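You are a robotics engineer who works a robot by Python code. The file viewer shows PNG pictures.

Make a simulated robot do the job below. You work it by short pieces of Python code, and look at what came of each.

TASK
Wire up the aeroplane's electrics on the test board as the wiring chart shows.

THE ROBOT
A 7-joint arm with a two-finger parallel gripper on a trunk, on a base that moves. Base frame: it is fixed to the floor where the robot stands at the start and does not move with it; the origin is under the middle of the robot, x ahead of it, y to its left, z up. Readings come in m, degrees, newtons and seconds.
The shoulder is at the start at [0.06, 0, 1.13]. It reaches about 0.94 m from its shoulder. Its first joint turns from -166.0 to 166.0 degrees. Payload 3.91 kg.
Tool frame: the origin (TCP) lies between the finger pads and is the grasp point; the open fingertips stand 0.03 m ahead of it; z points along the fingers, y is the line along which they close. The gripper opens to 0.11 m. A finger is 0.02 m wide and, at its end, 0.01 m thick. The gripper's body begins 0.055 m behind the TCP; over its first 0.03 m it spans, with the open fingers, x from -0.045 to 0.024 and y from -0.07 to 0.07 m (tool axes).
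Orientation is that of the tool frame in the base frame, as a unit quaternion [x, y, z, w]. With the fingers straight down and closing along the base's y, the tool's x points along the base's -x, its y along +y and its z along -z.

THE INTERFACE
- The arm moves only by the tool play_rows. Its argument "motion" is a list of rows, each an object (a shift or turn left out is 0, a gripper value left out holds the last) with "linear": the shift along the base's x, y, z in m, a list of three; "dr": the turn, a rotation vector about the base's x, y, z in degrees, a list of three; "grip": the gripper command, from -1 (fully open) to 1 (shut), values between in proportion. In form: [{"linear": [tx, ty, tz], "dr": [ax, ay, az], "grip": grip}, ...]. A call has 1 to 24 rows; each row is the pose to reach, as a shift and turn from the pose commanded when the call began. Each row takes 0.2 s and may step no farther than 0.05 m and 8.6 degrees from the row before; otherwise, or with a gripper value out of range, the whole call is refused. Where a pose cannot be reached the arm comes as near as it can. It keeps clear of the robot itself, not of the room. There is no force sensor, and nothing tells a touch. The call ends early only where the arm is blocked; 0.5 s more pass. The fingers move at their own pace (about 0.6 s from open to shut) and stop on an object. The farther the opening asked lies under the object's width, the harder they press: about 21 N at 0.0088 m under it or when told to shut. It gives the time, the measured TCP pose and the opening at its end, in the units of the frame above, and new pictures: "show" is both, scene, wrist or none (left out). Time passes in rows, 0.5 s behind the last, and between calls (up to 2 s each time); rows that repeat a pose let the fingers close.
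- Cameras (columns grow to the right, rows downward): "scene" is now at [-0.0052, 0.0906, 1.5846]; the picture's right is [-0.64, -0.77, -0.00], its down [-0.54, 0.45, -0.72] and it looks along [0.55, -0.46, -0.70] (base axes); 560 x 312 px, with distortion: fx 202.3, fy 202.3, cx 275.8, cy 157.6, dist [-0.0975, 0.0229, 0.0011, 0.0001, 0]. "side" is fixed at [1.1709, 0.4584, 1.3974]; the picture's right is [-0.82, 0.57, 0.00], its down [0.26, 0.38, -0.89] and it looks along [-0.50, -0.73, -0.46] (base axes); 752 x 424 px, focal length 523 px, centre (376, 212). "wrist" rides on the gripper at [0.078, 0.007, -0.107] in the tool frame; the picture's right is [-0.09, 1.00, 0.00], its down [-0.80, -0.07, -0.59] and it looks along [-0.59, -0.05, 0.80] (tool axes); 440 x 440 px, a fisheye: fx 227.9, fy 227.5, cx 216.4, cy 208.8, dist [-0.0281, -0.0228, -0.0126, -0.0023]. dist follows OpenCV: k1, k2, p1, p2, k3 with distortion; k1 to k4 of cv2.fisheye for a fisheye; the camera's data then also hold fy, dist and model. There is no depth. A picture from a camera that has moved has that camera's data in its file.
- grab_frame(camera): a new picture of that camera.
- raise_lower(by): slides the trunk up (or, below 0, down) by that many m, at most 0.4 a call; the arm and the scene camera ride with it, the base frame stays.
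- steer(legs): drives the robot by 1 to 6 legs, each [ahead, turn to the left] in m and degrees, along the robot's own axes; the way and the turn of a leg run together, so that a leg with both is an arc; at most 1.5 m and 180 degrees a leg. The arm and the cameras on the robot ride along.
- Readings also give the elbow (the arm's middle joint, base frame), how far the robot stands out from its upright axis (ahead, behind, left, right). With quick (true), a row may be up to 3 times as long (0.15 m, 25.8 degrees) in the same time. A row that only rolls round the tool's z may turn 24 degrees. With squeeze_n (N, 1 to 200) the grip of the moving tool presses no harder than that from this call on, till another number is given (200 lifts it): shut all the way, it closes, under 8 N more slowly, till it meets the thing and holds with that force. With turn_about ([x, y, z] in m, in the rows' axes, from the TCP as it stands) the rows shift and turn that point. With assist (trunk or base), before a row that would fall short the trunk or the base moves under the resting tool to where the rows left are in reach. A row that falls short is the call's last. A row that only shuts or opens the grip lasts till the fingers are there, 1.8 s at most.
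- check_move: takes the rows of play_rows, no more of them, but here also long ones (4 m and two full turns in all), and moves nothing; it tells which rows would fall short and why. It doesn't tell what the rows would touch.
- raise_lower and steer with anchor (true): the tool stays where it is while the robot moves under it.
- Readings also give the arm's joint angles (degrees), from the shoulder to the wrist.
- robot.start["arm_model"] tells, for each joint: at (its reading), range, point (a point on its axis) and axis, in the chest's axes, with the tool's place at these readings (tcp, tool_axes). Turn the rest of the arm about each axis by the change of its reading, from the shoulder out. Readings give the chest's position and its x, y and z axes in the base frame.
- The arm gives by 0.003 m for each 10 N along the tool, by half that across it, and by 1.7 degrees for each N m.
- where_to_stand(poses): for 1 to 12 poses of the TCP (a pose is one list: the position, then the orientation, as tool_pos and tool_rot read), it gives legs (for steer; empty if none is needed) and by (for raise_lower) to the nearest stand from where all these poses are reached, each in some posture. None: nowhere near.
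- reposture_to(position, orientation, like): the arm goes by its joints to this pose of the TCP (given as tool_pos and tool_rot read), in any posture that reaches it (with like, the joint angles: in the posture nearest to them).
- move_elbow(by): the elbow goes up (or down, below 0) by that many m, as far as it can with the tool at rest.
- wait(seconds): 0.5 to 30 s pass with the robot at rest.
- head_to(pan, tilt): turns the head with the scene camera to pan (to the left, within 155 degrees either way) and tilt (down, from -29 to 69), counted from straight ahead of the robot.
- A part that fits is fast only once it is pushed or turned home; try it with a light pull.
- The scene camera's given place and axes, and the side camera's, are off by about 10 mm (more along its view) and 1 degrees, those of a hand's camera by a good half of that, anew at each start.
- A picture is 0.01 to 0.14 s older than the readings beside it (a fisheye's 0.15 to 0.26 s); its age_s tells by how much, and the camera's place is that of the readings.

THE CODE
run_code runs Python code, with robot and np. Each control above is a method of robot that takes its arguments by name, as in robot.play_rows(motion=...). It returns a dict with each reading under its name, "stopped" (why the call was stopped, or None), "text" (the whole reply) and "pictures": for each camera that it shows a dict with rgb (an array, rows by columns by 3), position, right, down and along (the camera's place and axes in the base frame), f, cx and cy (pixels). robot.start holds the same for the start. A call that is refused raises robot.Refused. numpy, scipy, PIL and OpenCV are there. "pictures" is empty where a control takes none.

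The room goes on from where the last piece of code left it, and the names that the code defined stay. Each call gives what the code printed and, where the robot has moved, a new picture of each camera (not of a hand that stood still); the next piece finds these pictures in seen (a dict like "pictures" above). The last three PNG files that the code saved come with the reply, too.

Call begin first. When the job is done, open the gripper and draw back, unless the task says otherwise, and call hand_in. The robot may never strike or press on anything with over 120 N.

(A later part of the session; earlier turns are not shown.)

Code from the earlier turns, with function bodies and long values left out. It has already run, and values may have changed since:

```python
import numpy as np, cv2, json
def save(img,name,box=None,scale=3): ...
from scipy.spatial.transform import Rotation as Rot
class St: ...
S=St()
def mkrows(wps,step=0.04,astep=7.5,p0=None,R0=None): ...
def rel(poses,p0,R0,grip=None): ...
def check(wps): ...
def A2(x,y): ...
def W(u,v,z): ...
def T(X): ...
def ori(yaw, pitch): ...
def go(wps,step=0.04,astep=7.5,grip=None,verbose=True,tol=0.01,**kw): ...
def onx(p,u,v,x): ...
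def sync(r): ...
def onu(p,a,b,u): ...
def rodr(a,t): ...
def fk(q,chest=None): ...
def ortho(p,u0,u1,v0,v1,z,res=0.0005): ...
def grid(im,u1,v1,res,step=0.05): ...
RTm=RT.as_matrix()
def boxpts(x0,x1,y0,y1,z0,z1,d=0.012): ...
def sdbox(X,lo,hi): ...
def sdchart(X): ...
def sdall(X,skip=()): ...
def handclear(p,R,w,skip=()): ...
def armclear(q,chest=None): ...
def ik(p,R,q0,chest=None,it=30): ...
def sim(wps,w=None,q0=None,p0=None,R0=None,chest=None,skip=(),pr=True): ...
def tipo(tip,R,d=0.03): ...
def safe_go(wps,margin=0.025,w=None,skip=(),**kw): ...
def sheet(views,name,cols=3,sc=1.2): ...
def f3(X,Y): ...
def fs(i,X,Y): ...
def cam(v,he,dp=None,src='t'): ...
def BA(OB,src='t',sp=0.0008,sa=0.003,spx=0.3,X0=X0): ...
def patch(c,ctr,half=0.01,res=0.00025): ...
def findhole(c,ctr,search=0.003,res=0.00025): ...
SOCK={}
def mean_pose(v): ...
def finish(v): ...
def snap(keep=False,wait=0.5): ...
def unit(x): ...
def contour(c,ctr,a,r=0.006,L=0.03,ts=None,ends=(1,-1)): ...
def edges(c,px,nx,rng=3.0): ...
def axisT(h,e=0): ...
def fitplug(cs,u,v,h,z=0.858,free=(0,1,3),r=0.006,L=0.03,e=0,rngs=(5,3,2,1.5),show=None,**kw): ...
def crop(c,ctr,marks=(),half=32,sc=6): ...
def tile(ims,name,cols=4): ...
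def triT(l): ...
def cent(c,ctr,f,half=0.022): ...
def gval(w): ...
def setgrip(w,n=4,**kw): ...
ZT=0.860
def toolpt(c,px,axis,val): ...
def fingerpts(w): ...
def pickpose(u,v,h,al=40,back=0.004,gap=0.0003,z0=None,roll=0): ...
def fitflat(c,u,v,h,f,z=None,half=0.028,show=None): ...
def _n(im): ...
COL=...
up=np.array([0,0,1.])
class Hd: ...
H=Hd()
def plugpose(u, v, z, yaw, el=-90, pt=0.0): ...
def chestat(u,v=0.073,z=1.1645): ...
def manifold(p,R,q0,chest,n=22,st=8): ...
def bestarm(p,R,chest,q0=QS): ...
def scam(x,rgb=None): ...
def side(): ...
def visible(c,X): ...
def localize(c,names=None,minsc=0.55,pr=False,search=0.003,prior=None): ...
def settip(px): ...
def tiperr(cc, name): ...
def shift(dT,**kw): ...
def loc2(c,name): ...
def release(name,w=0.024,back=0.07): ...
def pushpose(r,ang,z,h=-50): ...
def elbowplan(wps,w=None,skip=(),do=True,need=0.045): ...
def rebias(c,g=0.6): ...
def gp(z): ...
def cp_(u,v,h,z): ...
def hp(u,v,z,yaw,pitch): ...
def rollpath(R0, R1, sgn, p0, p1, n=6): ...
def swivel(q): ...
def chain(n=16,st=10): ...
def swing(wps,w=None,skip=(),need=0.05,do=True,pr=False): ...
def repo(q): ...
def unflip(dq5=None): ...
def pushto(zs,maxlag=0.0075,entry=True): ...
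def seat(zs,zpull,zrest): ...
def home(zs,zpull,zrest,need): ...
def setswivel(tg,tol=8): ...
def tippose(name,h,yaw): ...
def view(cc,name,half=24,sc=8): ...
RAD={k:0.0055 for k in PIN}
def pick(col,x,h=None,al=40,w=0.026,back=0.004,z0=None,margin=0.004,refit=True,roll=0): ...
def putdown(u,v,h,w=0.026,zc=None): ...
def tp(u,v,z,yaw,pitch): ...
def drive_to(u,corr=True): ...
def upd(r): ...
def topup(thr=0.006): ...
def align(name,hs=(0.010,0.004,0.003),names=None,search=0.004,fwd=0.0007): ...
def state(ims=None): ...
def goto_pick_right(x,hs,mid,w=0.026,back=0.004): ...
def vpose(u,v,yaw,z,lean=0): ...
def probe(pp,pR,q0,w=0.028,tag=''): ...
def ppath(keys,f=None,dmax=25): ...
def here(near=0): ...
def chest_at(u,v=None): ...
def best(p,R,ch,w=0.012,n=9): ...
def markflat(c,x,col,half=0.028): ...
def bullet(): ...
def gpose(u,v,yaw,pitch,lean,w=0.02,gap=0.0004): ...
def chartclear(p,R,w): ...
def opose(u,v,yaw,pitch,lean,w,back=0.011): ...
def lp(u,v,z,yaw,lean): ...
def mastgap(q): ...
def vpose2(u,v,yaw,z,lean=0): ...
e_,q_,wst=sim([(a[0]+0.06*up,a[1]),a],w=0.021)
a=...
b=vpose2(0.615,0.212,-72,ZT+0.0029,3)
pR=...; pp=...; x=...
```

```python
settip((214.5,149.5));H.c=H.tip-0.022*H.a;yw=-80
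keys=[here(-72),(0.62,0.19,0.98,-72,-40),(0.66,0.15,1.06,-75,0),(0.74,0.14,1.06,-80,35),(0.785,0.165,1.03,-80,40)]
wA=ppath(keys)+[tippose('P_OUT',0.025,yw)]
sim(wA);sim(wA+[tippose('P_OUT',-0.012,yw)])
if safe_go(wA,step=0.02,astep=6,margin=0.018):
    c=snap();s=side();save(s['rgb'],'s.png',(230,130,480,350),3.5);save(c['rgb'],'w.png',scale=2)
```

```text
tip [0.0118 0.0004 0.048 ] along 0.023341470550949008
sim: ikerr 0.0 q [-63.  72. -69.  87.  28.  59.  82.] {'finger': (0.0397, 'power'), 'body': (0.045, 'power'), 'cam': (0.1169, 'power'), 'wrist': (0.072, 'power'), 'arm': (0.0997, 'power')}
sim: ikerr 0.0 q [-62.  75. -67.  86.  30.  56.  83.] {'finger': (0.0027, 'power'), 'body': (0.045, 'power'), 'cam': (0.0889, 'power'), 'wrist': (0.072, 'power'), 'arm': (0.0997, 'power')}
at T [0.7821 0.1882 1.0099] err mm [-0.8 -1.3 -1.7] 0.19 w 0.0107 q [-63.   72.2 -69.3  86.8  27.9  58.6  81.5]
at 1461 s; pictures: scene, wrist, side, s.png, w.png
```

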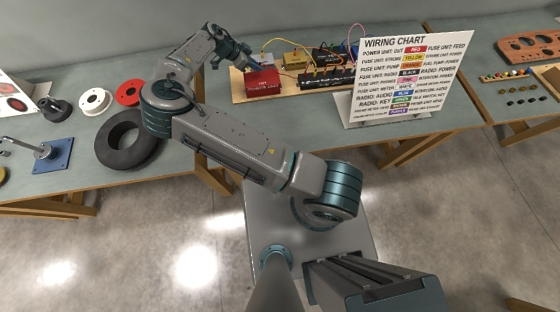

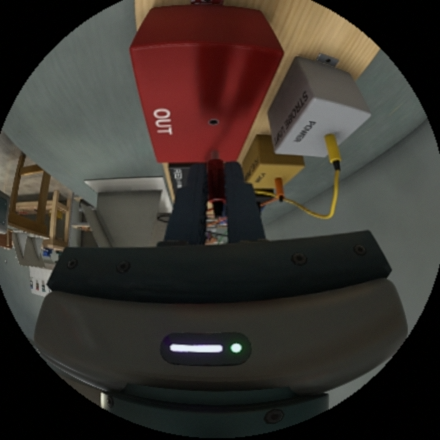

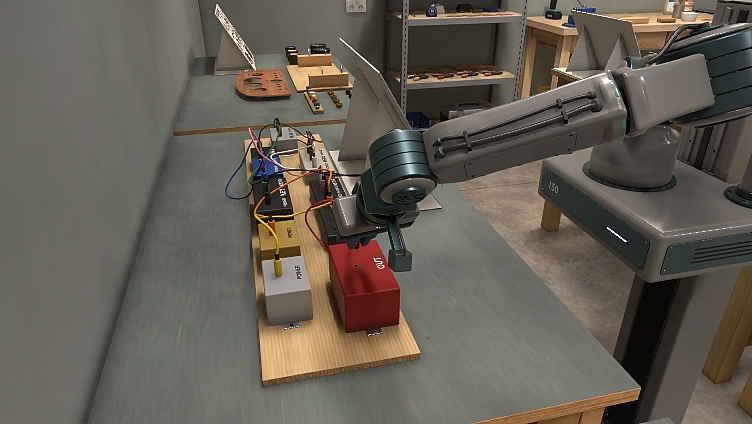

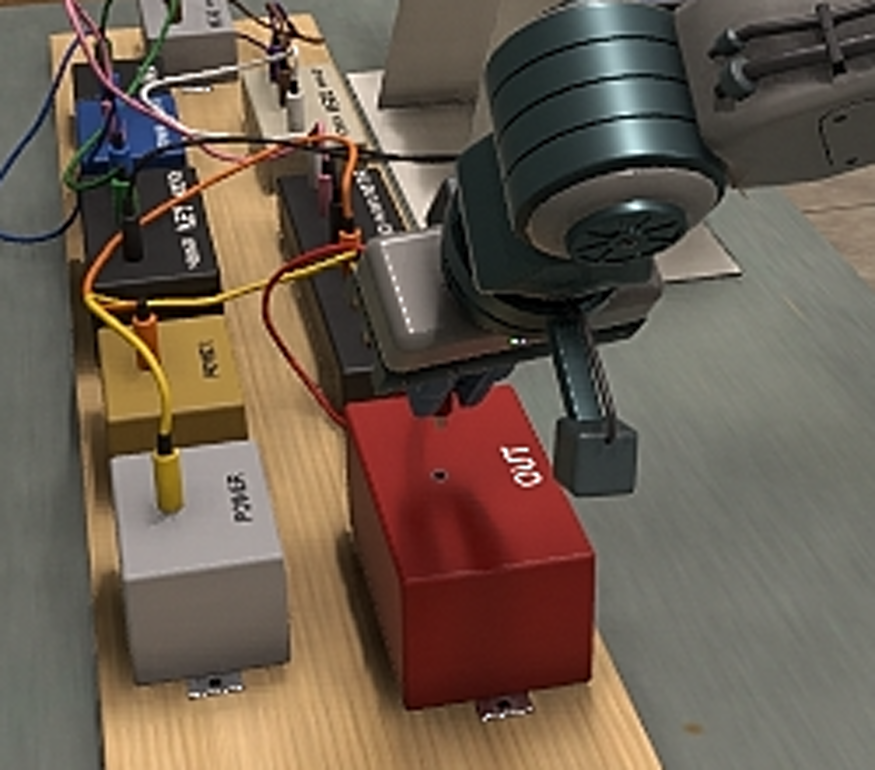

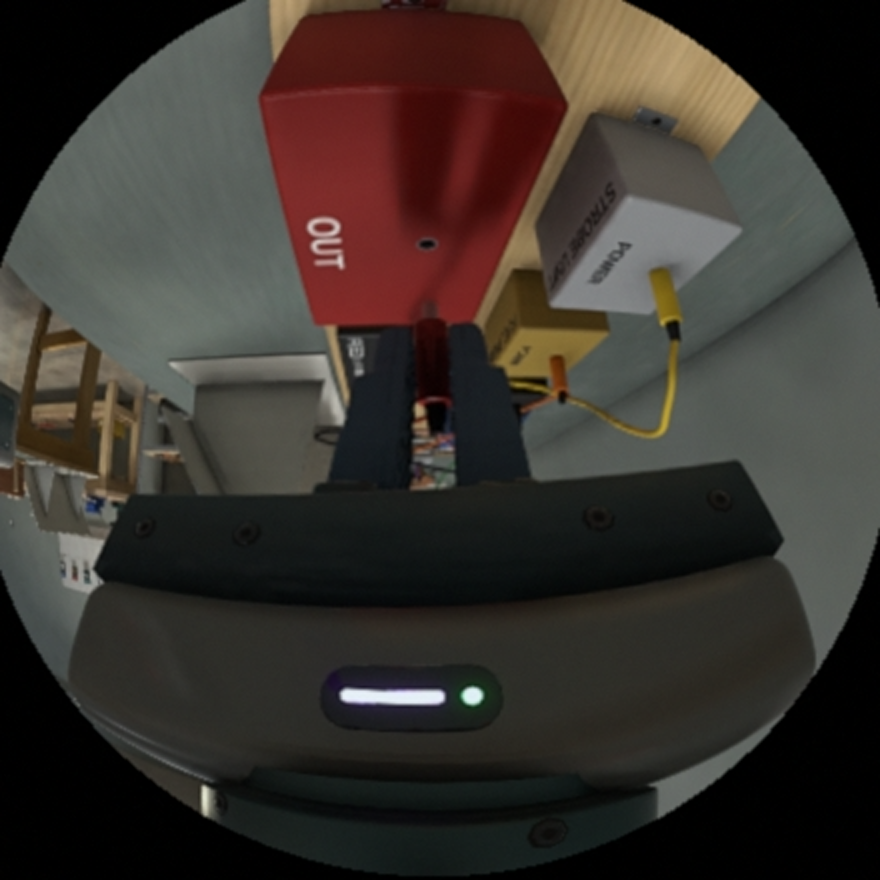

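```python
topup(0.003)
e=align('P_OUT',hs=(0.010,0.005,0.0035),names=['P_OUT','B_EXH'],search=0.005)
```

```text
err mm [-0.1   0.1  23.99] ['P_OUT']
  err mm [ 1.32  1.05 10.72] ['P_OUT']
  err mm [0.17 0.29 5.63] ['P_OUT']
loc [('P_OUT', 0.94)] d mm [ 0.16  0.2  -0.32] res px 0.03
  final err mm [-0.94 -0.12  3.39] True axis [-0.0015 -0.0003 -1.    ]
at 1465 s; pictures: scene, wrist, side, a.png
```

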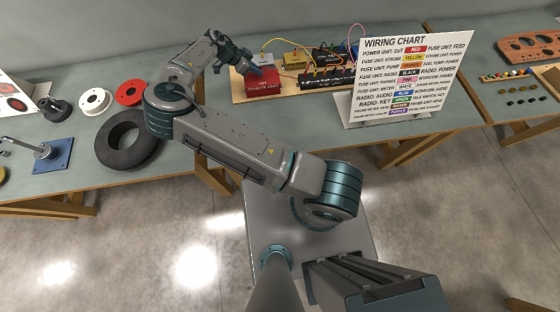

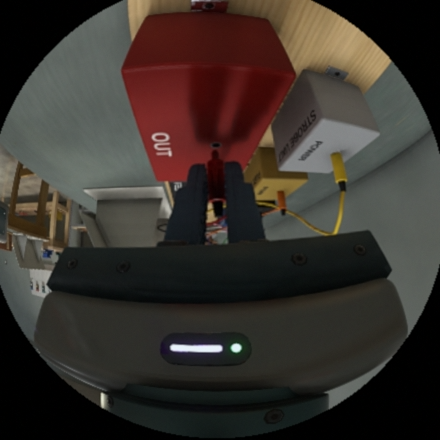

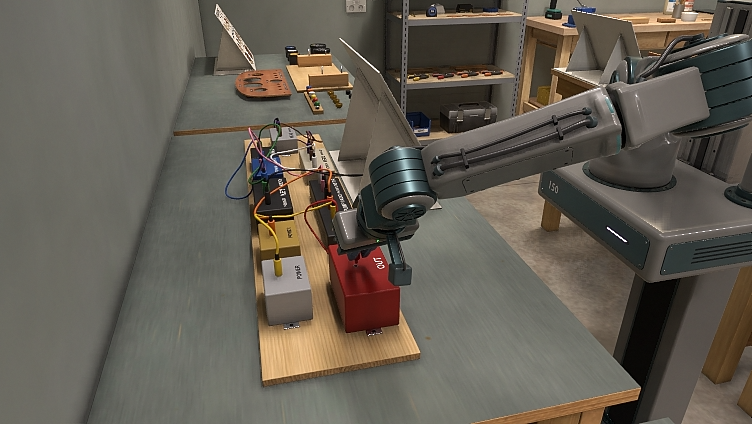

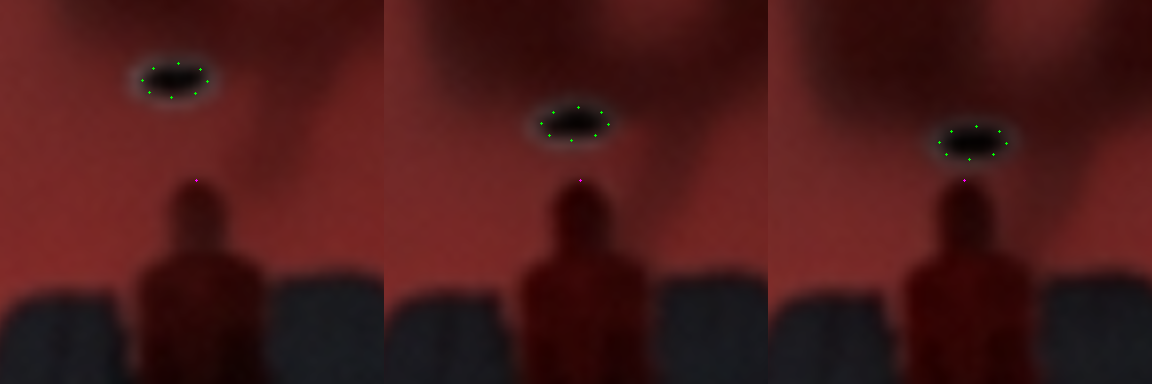

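```python
print(bullet())
```

```text
cmd [0.  0.  0.5] true [-0.2 -0.5  0.4] lag -0.1 w 0.0107 n 0
  cmd [ 0.  0. -3.] true [ 0.2 -1.  -2.4] lag 0.6 w 0.0107 n 0
  cmd [ 0.   0.  -5.5] true [ 0.3 -0.6 -4.3] lag 1.2 w 0.0107 n 0
  cmd [ 0.  0. -9.] true [-0.5 -0.9 -5.6] lag 3.4 w 0.0107 n 0
  cmd [  0.   0. -12.] true [-0.4 -1.  -6.8] lag 5.2 w 0.0107 n 0
  cmd [  0.   0. -14.] true [  1.3  -0.9 -11.1] lag 2.9 w 0.0107 n 0
  cmd [  0.    0.  -15.5] true [ -0.5  -0.9 -11.9] lag 3.6 w 0.0107 n 0
  cmd [  0.    0.  -16.5] true [ -0.   -1.3 -12. ] lag 4.5 w 0.0107 n 0
  cmd [ 0.  0. -8.] true [  0.2  -1.3 -11.2] lag -3.2 w 0.0107 n 0
  cmd [ 0.   0.  -9.8] true [  0.4  -0.8 -11.1] lag -1.3 w 0.0107 n 0
  cmd [  0.    0.  -16.5] true [ -0.7  -0.  -11.5] lag 5.0 w 0.0107 n 0
  cmd [  0.   0. -11.] true [  0.   -0.4 -10.8] lag 0.2 w 0.0107 n 0
True
at 1478 s; pictures: scene, wrist, side, b0.png, b1.png, b.png
```

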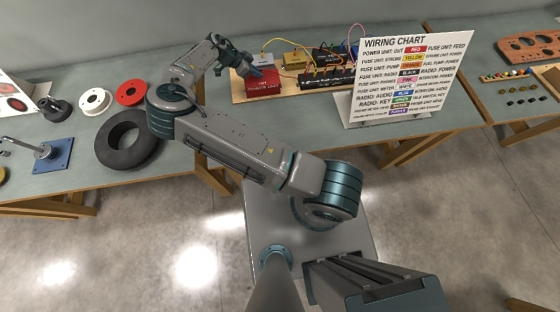

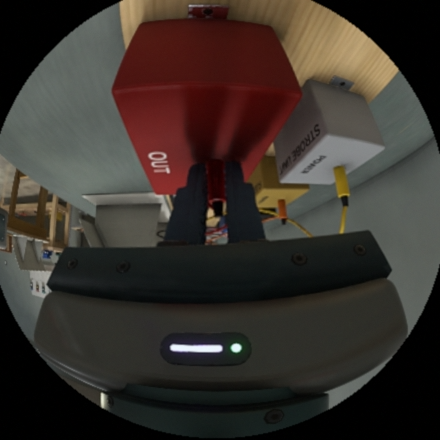

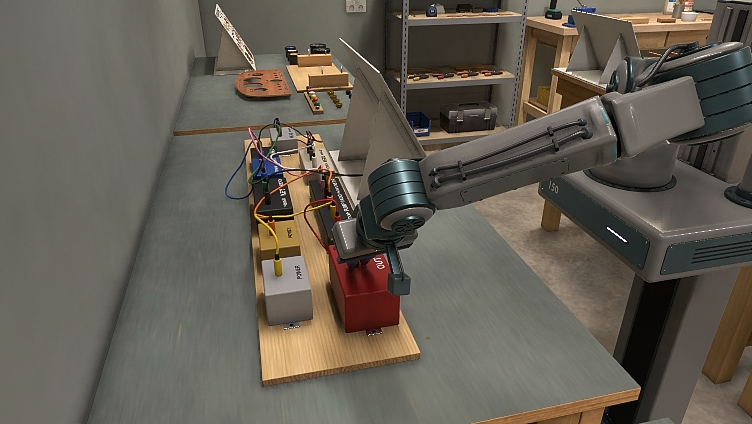

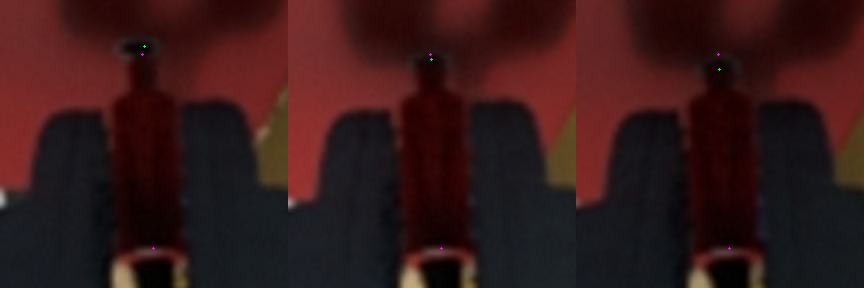

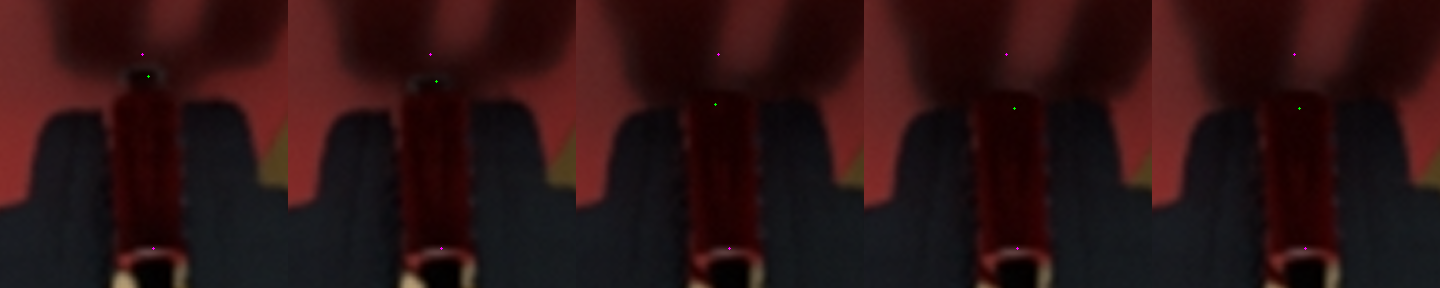

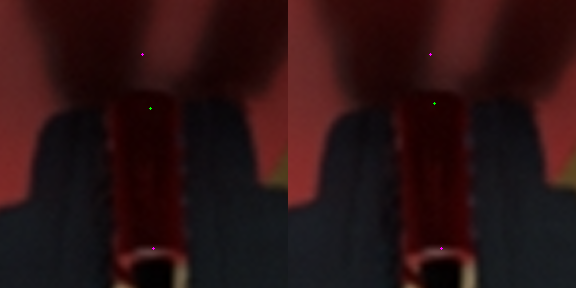

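```python
release('P_OUT');c=snap();save(c['rgb'],'w.png',(100,40,390,260),3);topup(0.003)
wv=[(S.cp+0.06*up,S.cR),hp(0.66,0.12,1.12,-70,20)]
safe_go(wv,step=0.03,margin=0.02)
setswivel(65)
r=robot.head_to(pan=-40,tilt=48);upd(r);p=r['pictures']['scene'];save(p['rgb'],'sc.png',(150,60,430,280),5)
s=side();save(s['rgb'],'s.png',(210,100,420,345),4)
```

```text
at T [0.6545 0.1331 1.1499] err mm [-0.8  1.2  1.4] 0.08 w 0.0238 q [-78.5  37.2 -81.7 115.6  22.6  52.9  58.3]
swivel 62 [-79.   54.6 -94.4 115.6  42.9  62.9  40. ]
at 1487 s; pictures: scene, wrist, side, w.png, sc.png, s.png
```

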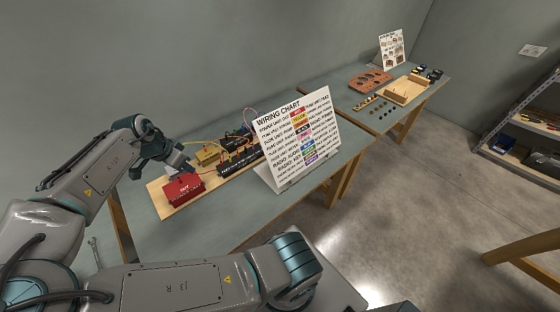

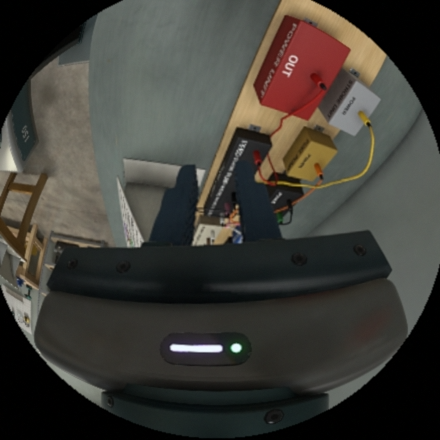

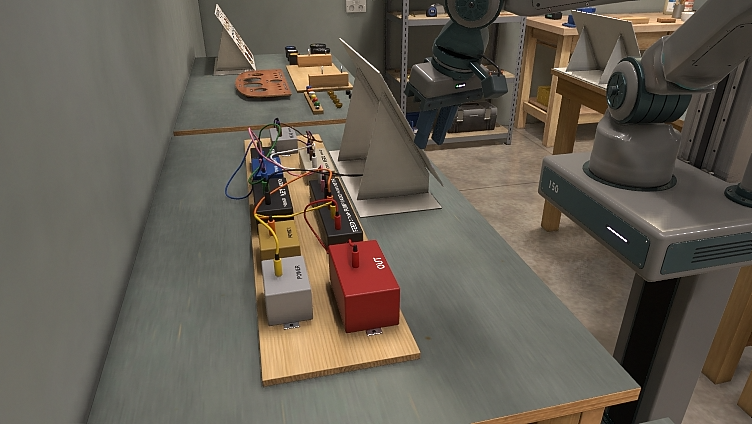

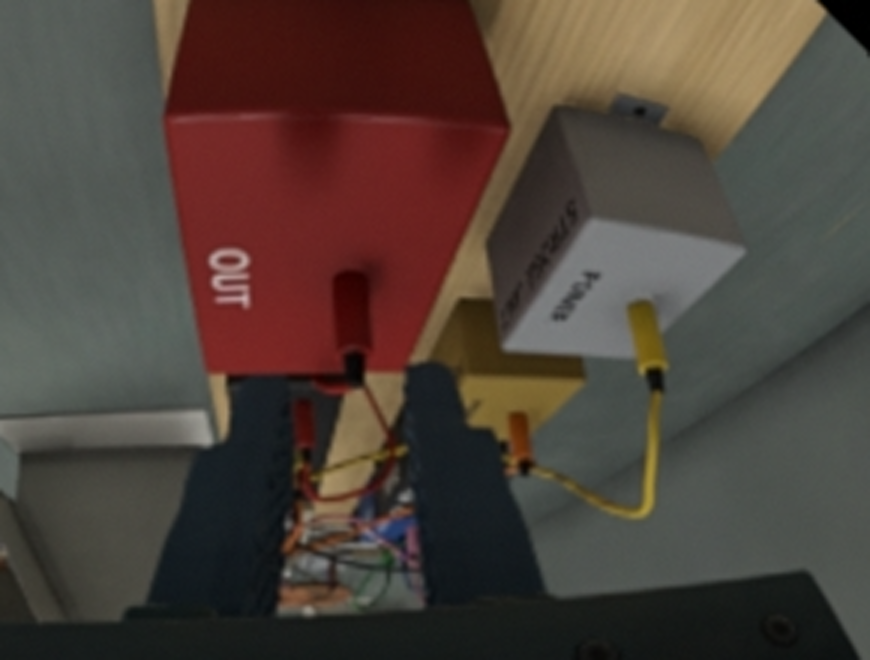

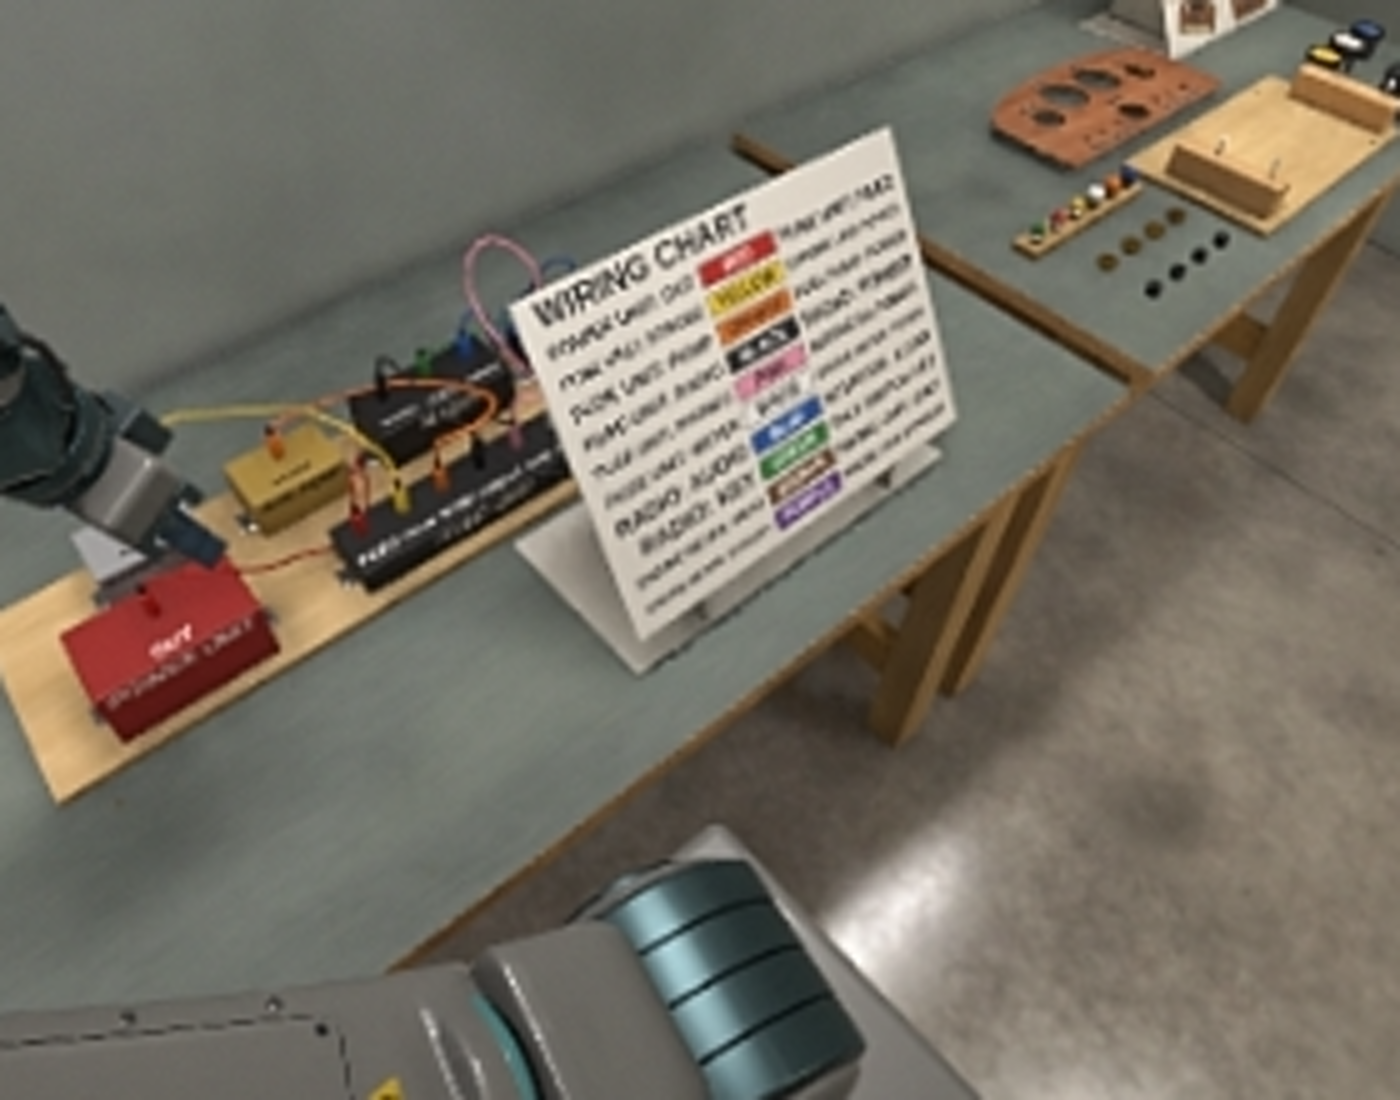

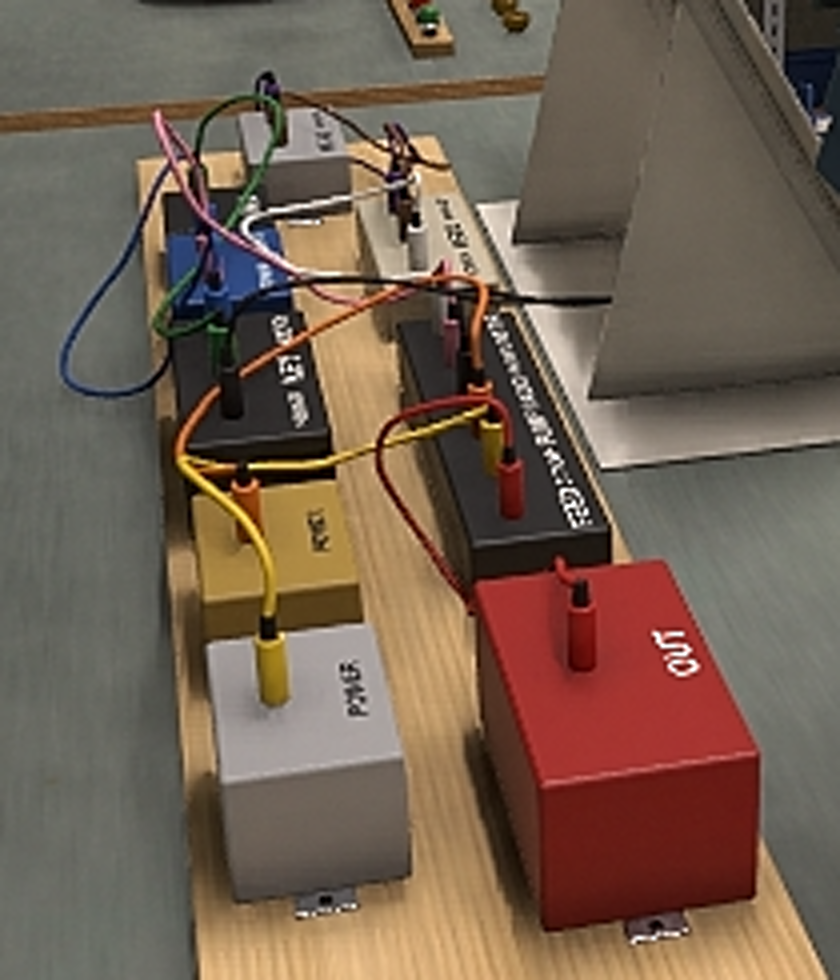

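```python
import inspect
from PIL import Image
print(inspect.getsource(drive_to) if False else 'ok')
print(SOCK if len(str(SOCK))<4000 else list(SOCK))
r=robot.grab_frame(camera='side')
im=r['pictures']['side']['rgb']
Image.fromarray(im).resize((im.shape[1]*2,im.shape[0]*2),Image.LANCZOS).save('side_f.png')
r=robot.grab_frame(camera='scene')
im=r['pictures']['scene']['rgb']
Image.fromarray(im).resize((im.shape[1]*3,im.shape[0]*3),Image.LANCZOS).save('scene_f.png')
print(r['text'])
```

```text
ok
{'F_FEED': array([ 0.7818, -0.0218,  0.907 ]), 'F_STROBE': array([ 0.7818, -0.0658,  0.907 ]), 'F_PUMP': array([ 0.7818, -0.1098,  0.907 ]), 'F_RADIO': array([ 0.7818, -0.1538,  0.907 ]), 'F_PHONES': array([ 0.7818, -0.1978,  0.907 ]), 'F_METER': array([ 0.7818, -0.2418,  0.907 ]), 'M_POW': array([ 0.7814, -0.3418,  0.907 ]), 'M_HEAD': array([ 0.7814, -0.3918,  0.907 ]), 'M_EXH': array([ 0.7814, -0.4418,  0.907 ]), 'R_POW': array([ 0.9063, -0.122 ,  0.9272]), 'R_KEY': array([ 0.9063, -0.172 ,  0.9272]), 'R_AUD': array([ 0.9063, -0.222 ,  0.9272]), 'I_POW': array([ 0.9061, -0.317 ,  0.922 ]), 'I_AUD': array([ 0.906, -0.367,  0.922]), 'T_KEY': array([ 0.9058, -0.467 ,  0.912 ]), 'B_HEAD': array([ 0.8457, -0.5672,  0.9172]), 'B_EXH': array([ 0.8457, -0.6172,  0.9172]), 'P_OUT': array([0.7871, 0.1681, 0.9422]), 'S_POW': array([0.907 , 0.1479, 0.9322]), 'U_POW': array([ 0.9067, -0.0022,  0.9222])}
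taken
at 1487 s; pictures: side_f.png, scene_f.png
```

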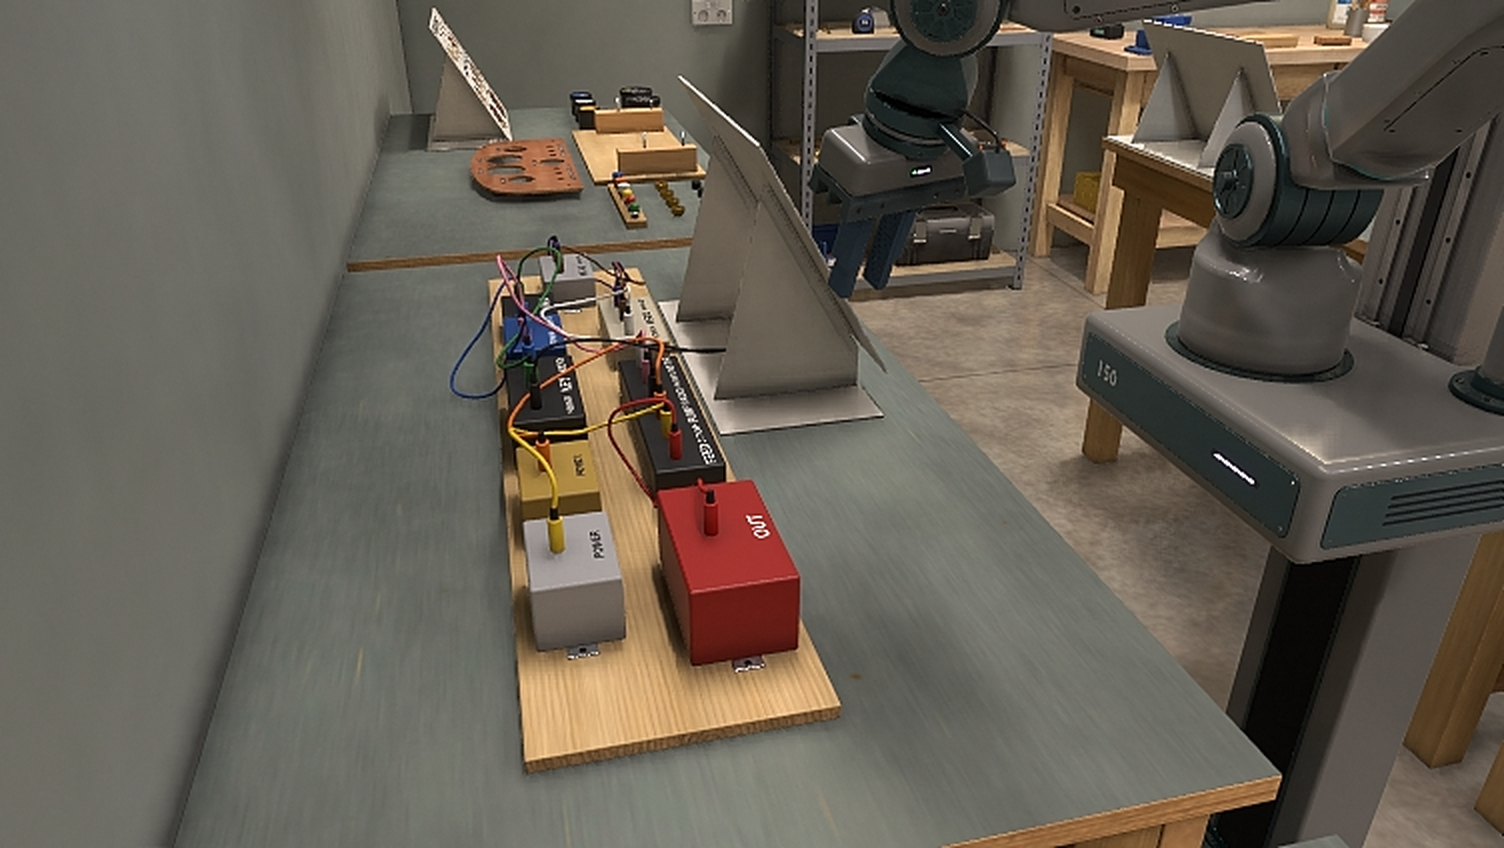

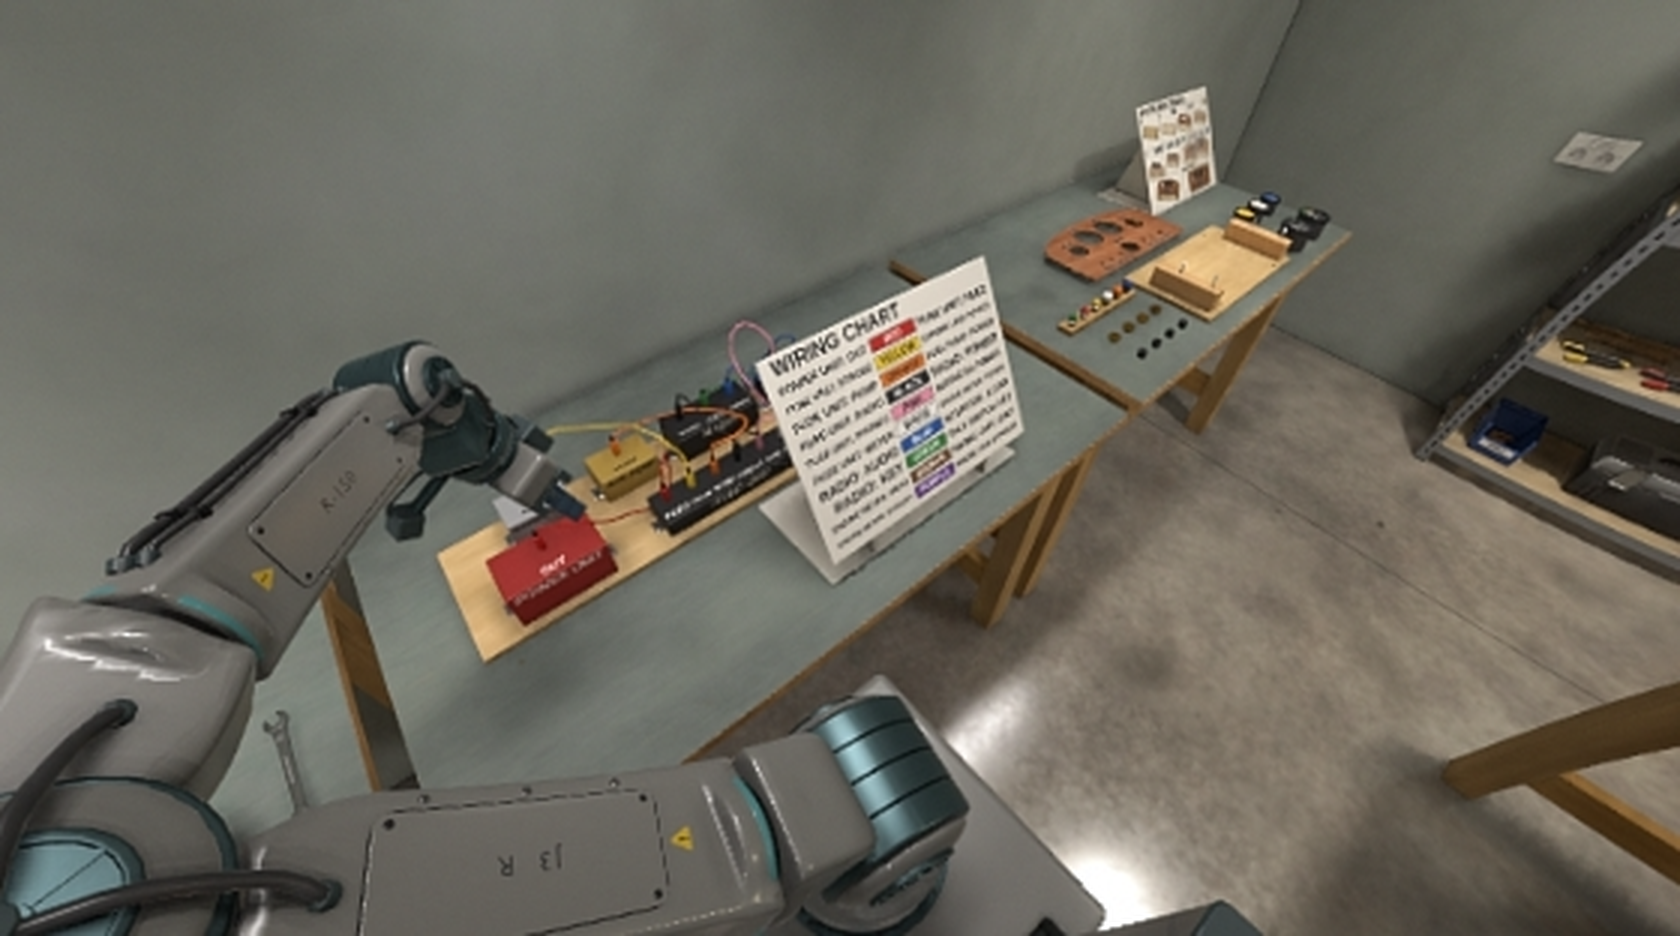

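```python
acc=[]
for i in range(6):
    r=robot.grab_frame(camera='side'); acc.append(r['pictures']['side']['rgb'].astype(float))
im=np.mean(acc,0).astype(np.uint8)
Image.fromarray(im[105:225,215:365]).resize((150*8,120*8),Image.BICUBIC).save('side_z.png')
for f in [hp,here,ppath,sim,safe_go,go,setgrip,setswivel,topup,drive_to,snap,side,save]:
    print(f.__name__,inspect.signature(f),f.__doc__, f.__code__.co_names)
print(S.keys())
print({k:S[k] for k in S if k not in ('pictures','text')})
```

```text
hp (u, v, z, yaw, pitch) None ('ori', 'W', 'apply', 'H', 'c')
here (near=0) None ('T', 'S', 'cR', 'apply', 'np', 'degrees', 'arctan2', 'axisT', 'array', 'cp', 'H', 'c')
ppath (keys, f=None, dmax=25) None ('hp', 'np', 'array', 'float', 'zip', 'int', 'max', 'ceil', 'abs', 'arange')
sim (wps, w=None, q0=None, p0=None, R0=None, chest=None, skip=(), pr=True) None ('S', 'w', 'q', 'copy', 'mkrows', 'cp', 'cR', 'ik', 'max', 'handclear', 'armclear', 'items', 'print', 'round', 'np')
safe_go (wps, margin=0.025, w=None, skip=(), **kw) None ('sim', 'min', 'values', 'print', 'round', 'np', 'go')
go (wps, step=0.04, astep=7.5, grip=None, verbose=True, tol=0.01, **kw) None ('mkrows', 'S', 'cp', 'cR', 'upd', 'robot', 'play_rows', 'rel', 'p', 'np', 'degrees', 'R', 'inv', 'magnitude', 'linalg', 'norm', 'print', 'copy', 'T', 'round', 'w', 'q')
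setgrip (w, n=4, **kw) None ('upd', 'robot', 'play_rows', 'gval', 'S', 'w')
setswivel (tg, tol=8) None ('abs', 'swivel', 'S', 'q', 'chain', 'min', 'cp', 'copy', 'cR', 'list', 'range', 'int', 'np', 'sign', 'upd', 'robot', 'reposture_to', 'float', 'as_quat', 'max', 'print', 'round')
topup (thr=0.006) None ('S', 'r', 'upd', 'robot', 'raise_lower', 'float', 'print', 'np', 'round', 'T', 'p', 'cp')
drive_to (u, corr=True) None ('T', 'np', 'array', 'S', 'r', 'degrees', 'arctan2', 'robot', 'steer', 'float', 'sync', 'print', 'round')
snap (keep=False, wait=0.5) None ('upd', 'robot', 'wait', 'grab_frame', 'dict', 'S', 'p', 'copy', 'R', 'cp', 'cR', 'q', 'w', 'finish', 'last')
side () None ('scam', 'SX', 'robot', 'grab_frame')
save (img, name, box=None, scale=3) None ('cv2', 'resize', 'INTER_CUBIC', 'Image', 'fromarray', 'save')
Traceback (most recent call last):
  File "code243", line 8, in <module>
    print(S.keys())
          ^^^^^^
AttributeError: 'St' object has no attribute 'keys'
at 1487 s; pictures: side_z.png
```

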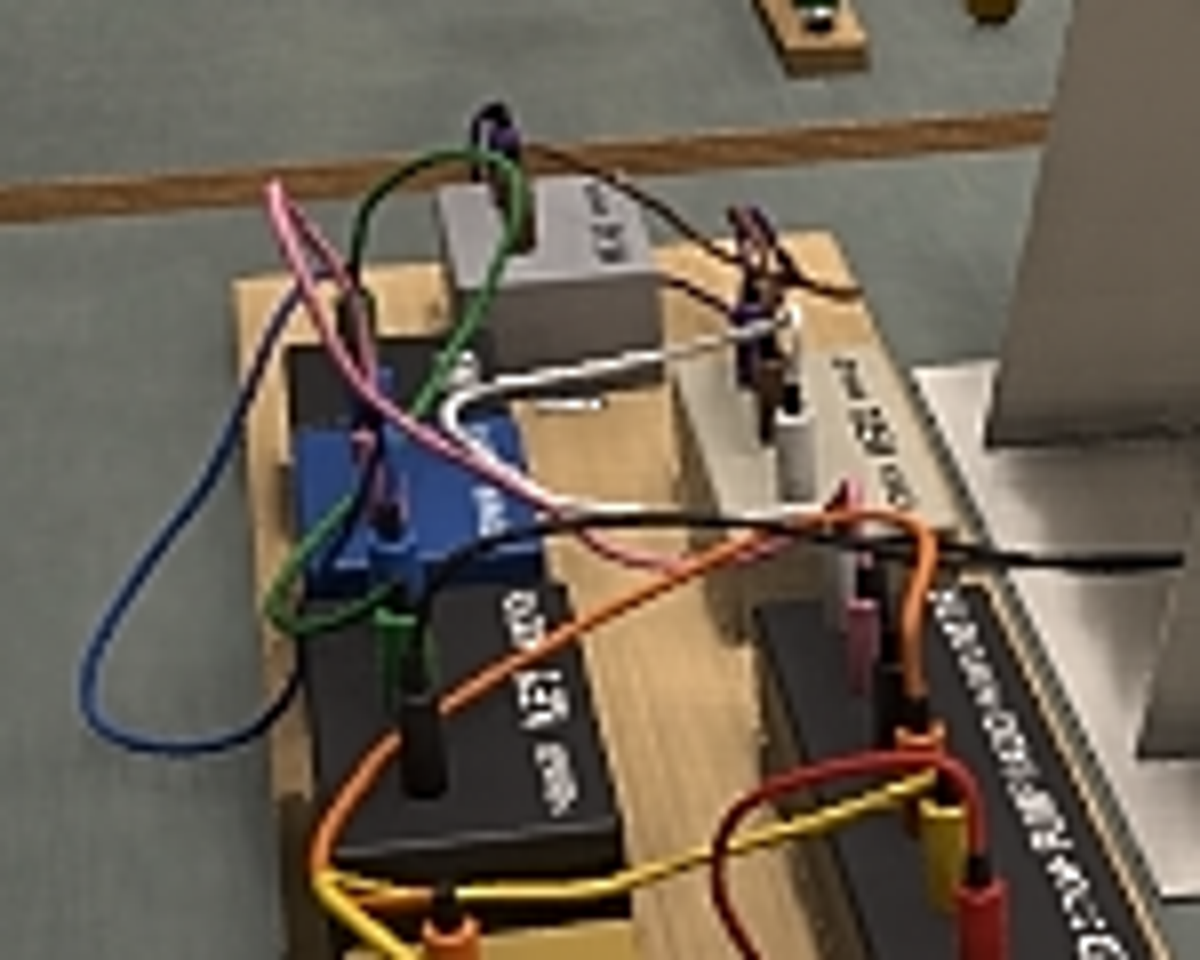

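```python
h=here(-70); print(h)
keys=[tuple(h),(0.80,0.133,1.24,-70,20),(0.88,-0.05,1.24,-80,20),(0.89,-0.25,1.22,-90,20)]
try:
    wps=ppath(keys)
    print(len(wps))
    print(sim(wps))
except Exception as e:
    import traceback; traceback.print_exc()
```

```text
[  0.66   0.12   1.12 -70.    20.  ]
3
sim: ikerr 0.0153 q [ 11.  66. -76.  19.  52.  96.  56.] {'finger': (0.1706, 'plug P_OUT'), 'body': (0.191, 'chart'), 'cam': (0.2359, 'chart'), 'wrist': (0.2054, 'wall'), 'arm': (0.0972, 'chart')}
(np.float64(0.015293616090175302), array([ 10.9569,  65.9674, -75.9009,  18.601 ,  51.7728,  96.1337,  56.1948]), {'finger': (0.1706, 'plug P_OUT'), 'body': (0.191, 'chart'), 'cam': (0.2359, 'chart'), 'wrist': (0.2054, 'wall'), 'arm': (0.0972, 'chart')})
at 1487 s; pictures: none, as the robot has not moved
```

```python
h=here(-70)
keys=[tuple(h),(0.78,0.12,1.20,-70,20),(0.85,-0.05,1.20,-80,25),(0.86,-0.18,1.19,-85,30)]
wps=ppath(keys)
res=sim(wps)
if res[0]<0.002 and min(v[0] for v in res[2].values())>0.05:
    safe_go(wps,margin=0.05,step=0.03)
    robot.wait(seconds=0.5)
    r=robot.grab_frame(camera='wrist'); im=r['pictures']['wrist']['rgb']
    Image.fromarray(im).resize((1320,1320),Image.BICUBIC).save('wr_f.png')
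```

```text
sim: ikerr 0.0 q [-18.  63. -83.  60.  43.  75.  44.] {'finger': (0.1528, 'chart'), 'body': (0.1408, 'chart'), 'cam': (0.1971, 'chart'), 'wrist': (0.1859, 'chart'), 'arm': (0.2053, 'chart')}
at T [ 0.8574 -0.1625  1.2167] err mm [-0.7 -0.   0.9] 0.37 w 0.0238 q [-17.9  62.9 -82.4  59.6  42.4  75.5  44.6]
at 1492 s; pictures: scene, wrist, side, wr_f.png
```

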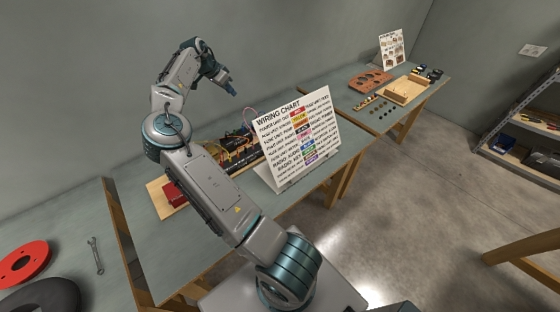

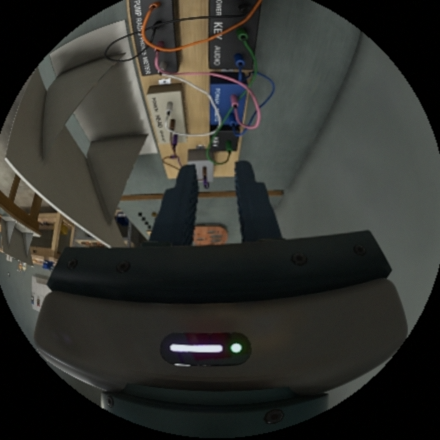

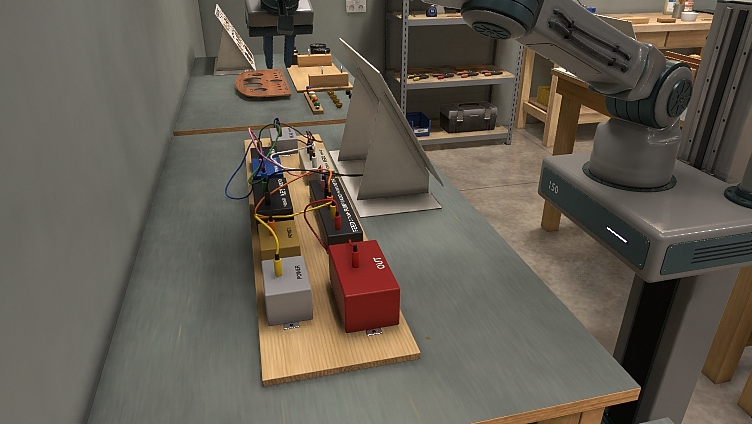

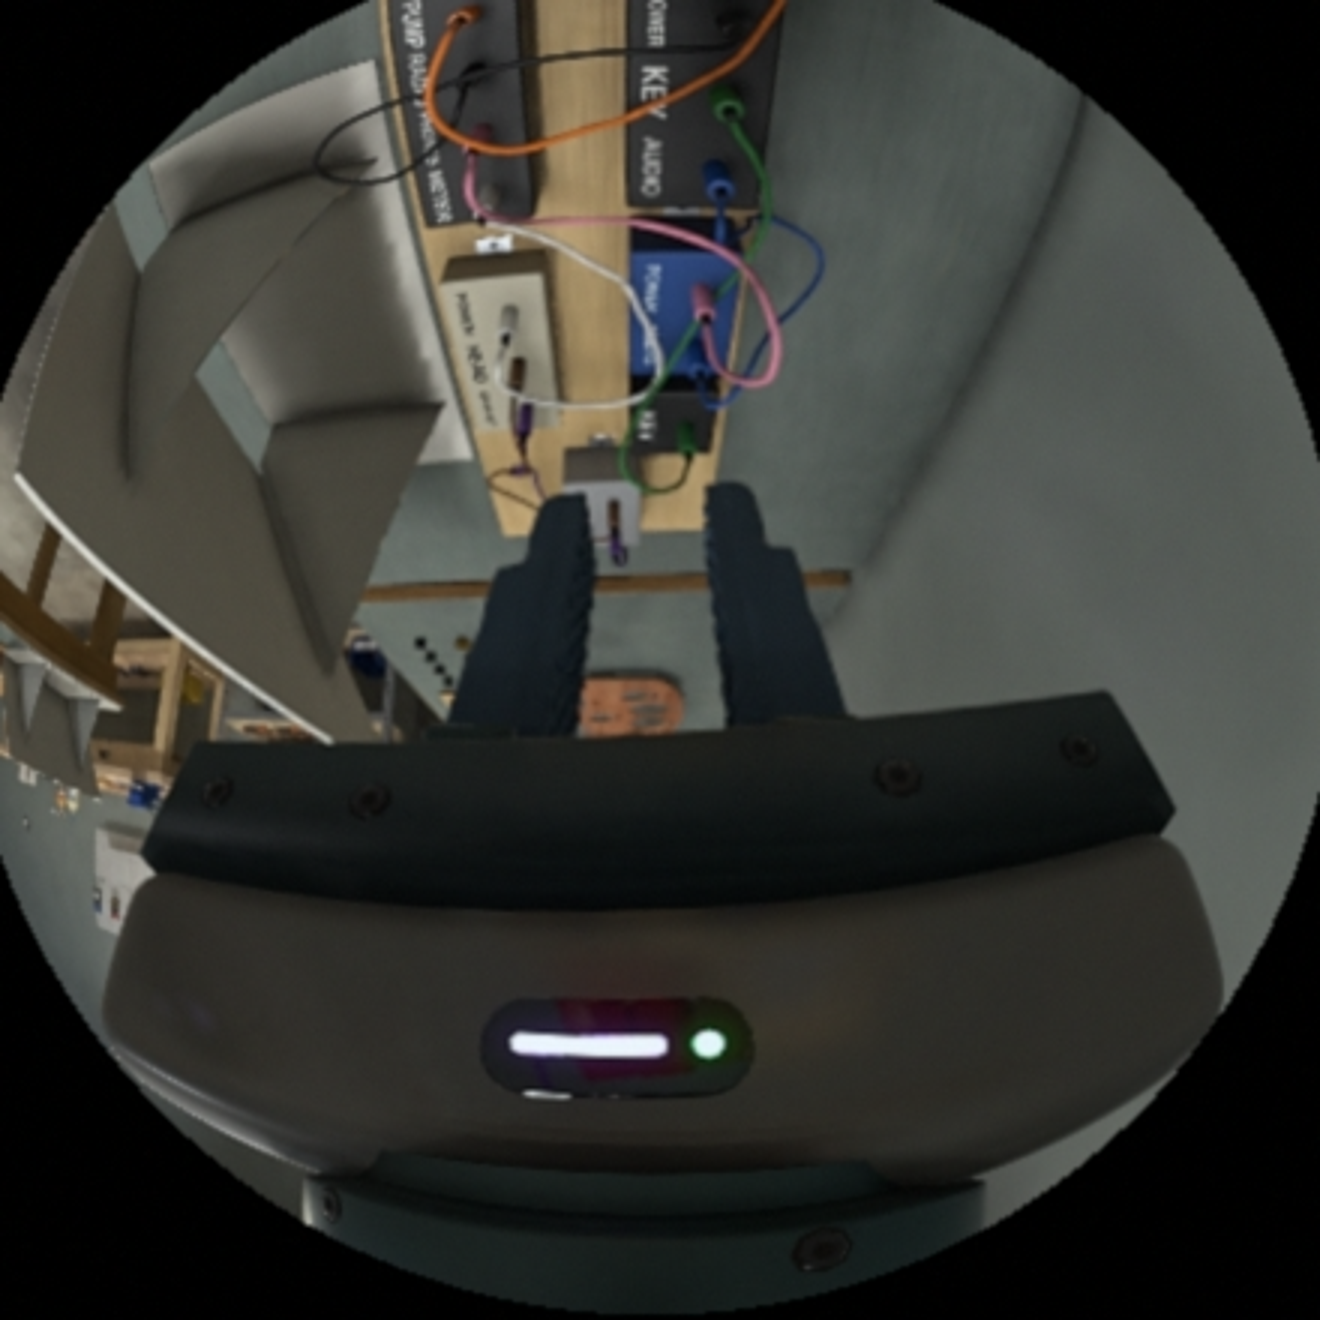

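```python
h=here(-85)
keys=[tuple(h),(0.85,-0.05,1.20,-80,25),(0.78,0.12,1.20,-70,20),(0.66,0.13,1.18,-70,20)]
wps=ppath(keys)
safe_go(wps,margin=0.05,step=0.03)
setgrip(0.11)
print(S.w)
drive_to(0.02)
r=robot.wait(seconds=2); print(r['text'])
r=robot.grab_frame(camera='side')
im=r['pictures']['side']['rgb']
Image.fromarray(im).resize((im.shape[1]*2,im.shape[0]*2),Image.LANCZOS).save('side_f.png')
```

```text
at T [0.6557 0.1402 1.2077] err mm [ 0.4 -1.7 -0.8] 0.29 w 0.0238 q [ -81.2   51.8 -100.1  109.9   37.7   70.    42.6]
0.1098
base None [0.0203 0.0733 1.1651] heading 0.18
time: 1500.4
tool_pos: [0.5211, -0.0486, 1.2071]
tool_rot: [0.702, 0.691, -0.123, 0.123]
width: 0.1098
joint angles: [-81.3, 51.8, -100.0, 109.9, 37.6, 70.1, 42.6]
elbow: [0.2804, 0.2778, 1.4049]
trunk travel left (down, up): [-0.61, 0.0]
robot x, y, heading: [0.045, 0.0608, -21.0]
stands out: [0.552, 0.255, 0.371, 0.258]
chest position: [0.0454, 0.0611, 1.1651]
chest axes: [[0.9347, -0.3554, 0.0], [0.3554, 0.9347, -0.0002], [0.0001, 0.0002, 1.0]]
head pan, tilt: [-39.9, 47.9]
at 1500 s; pictures: scene, wrist, side, side_f.png
```

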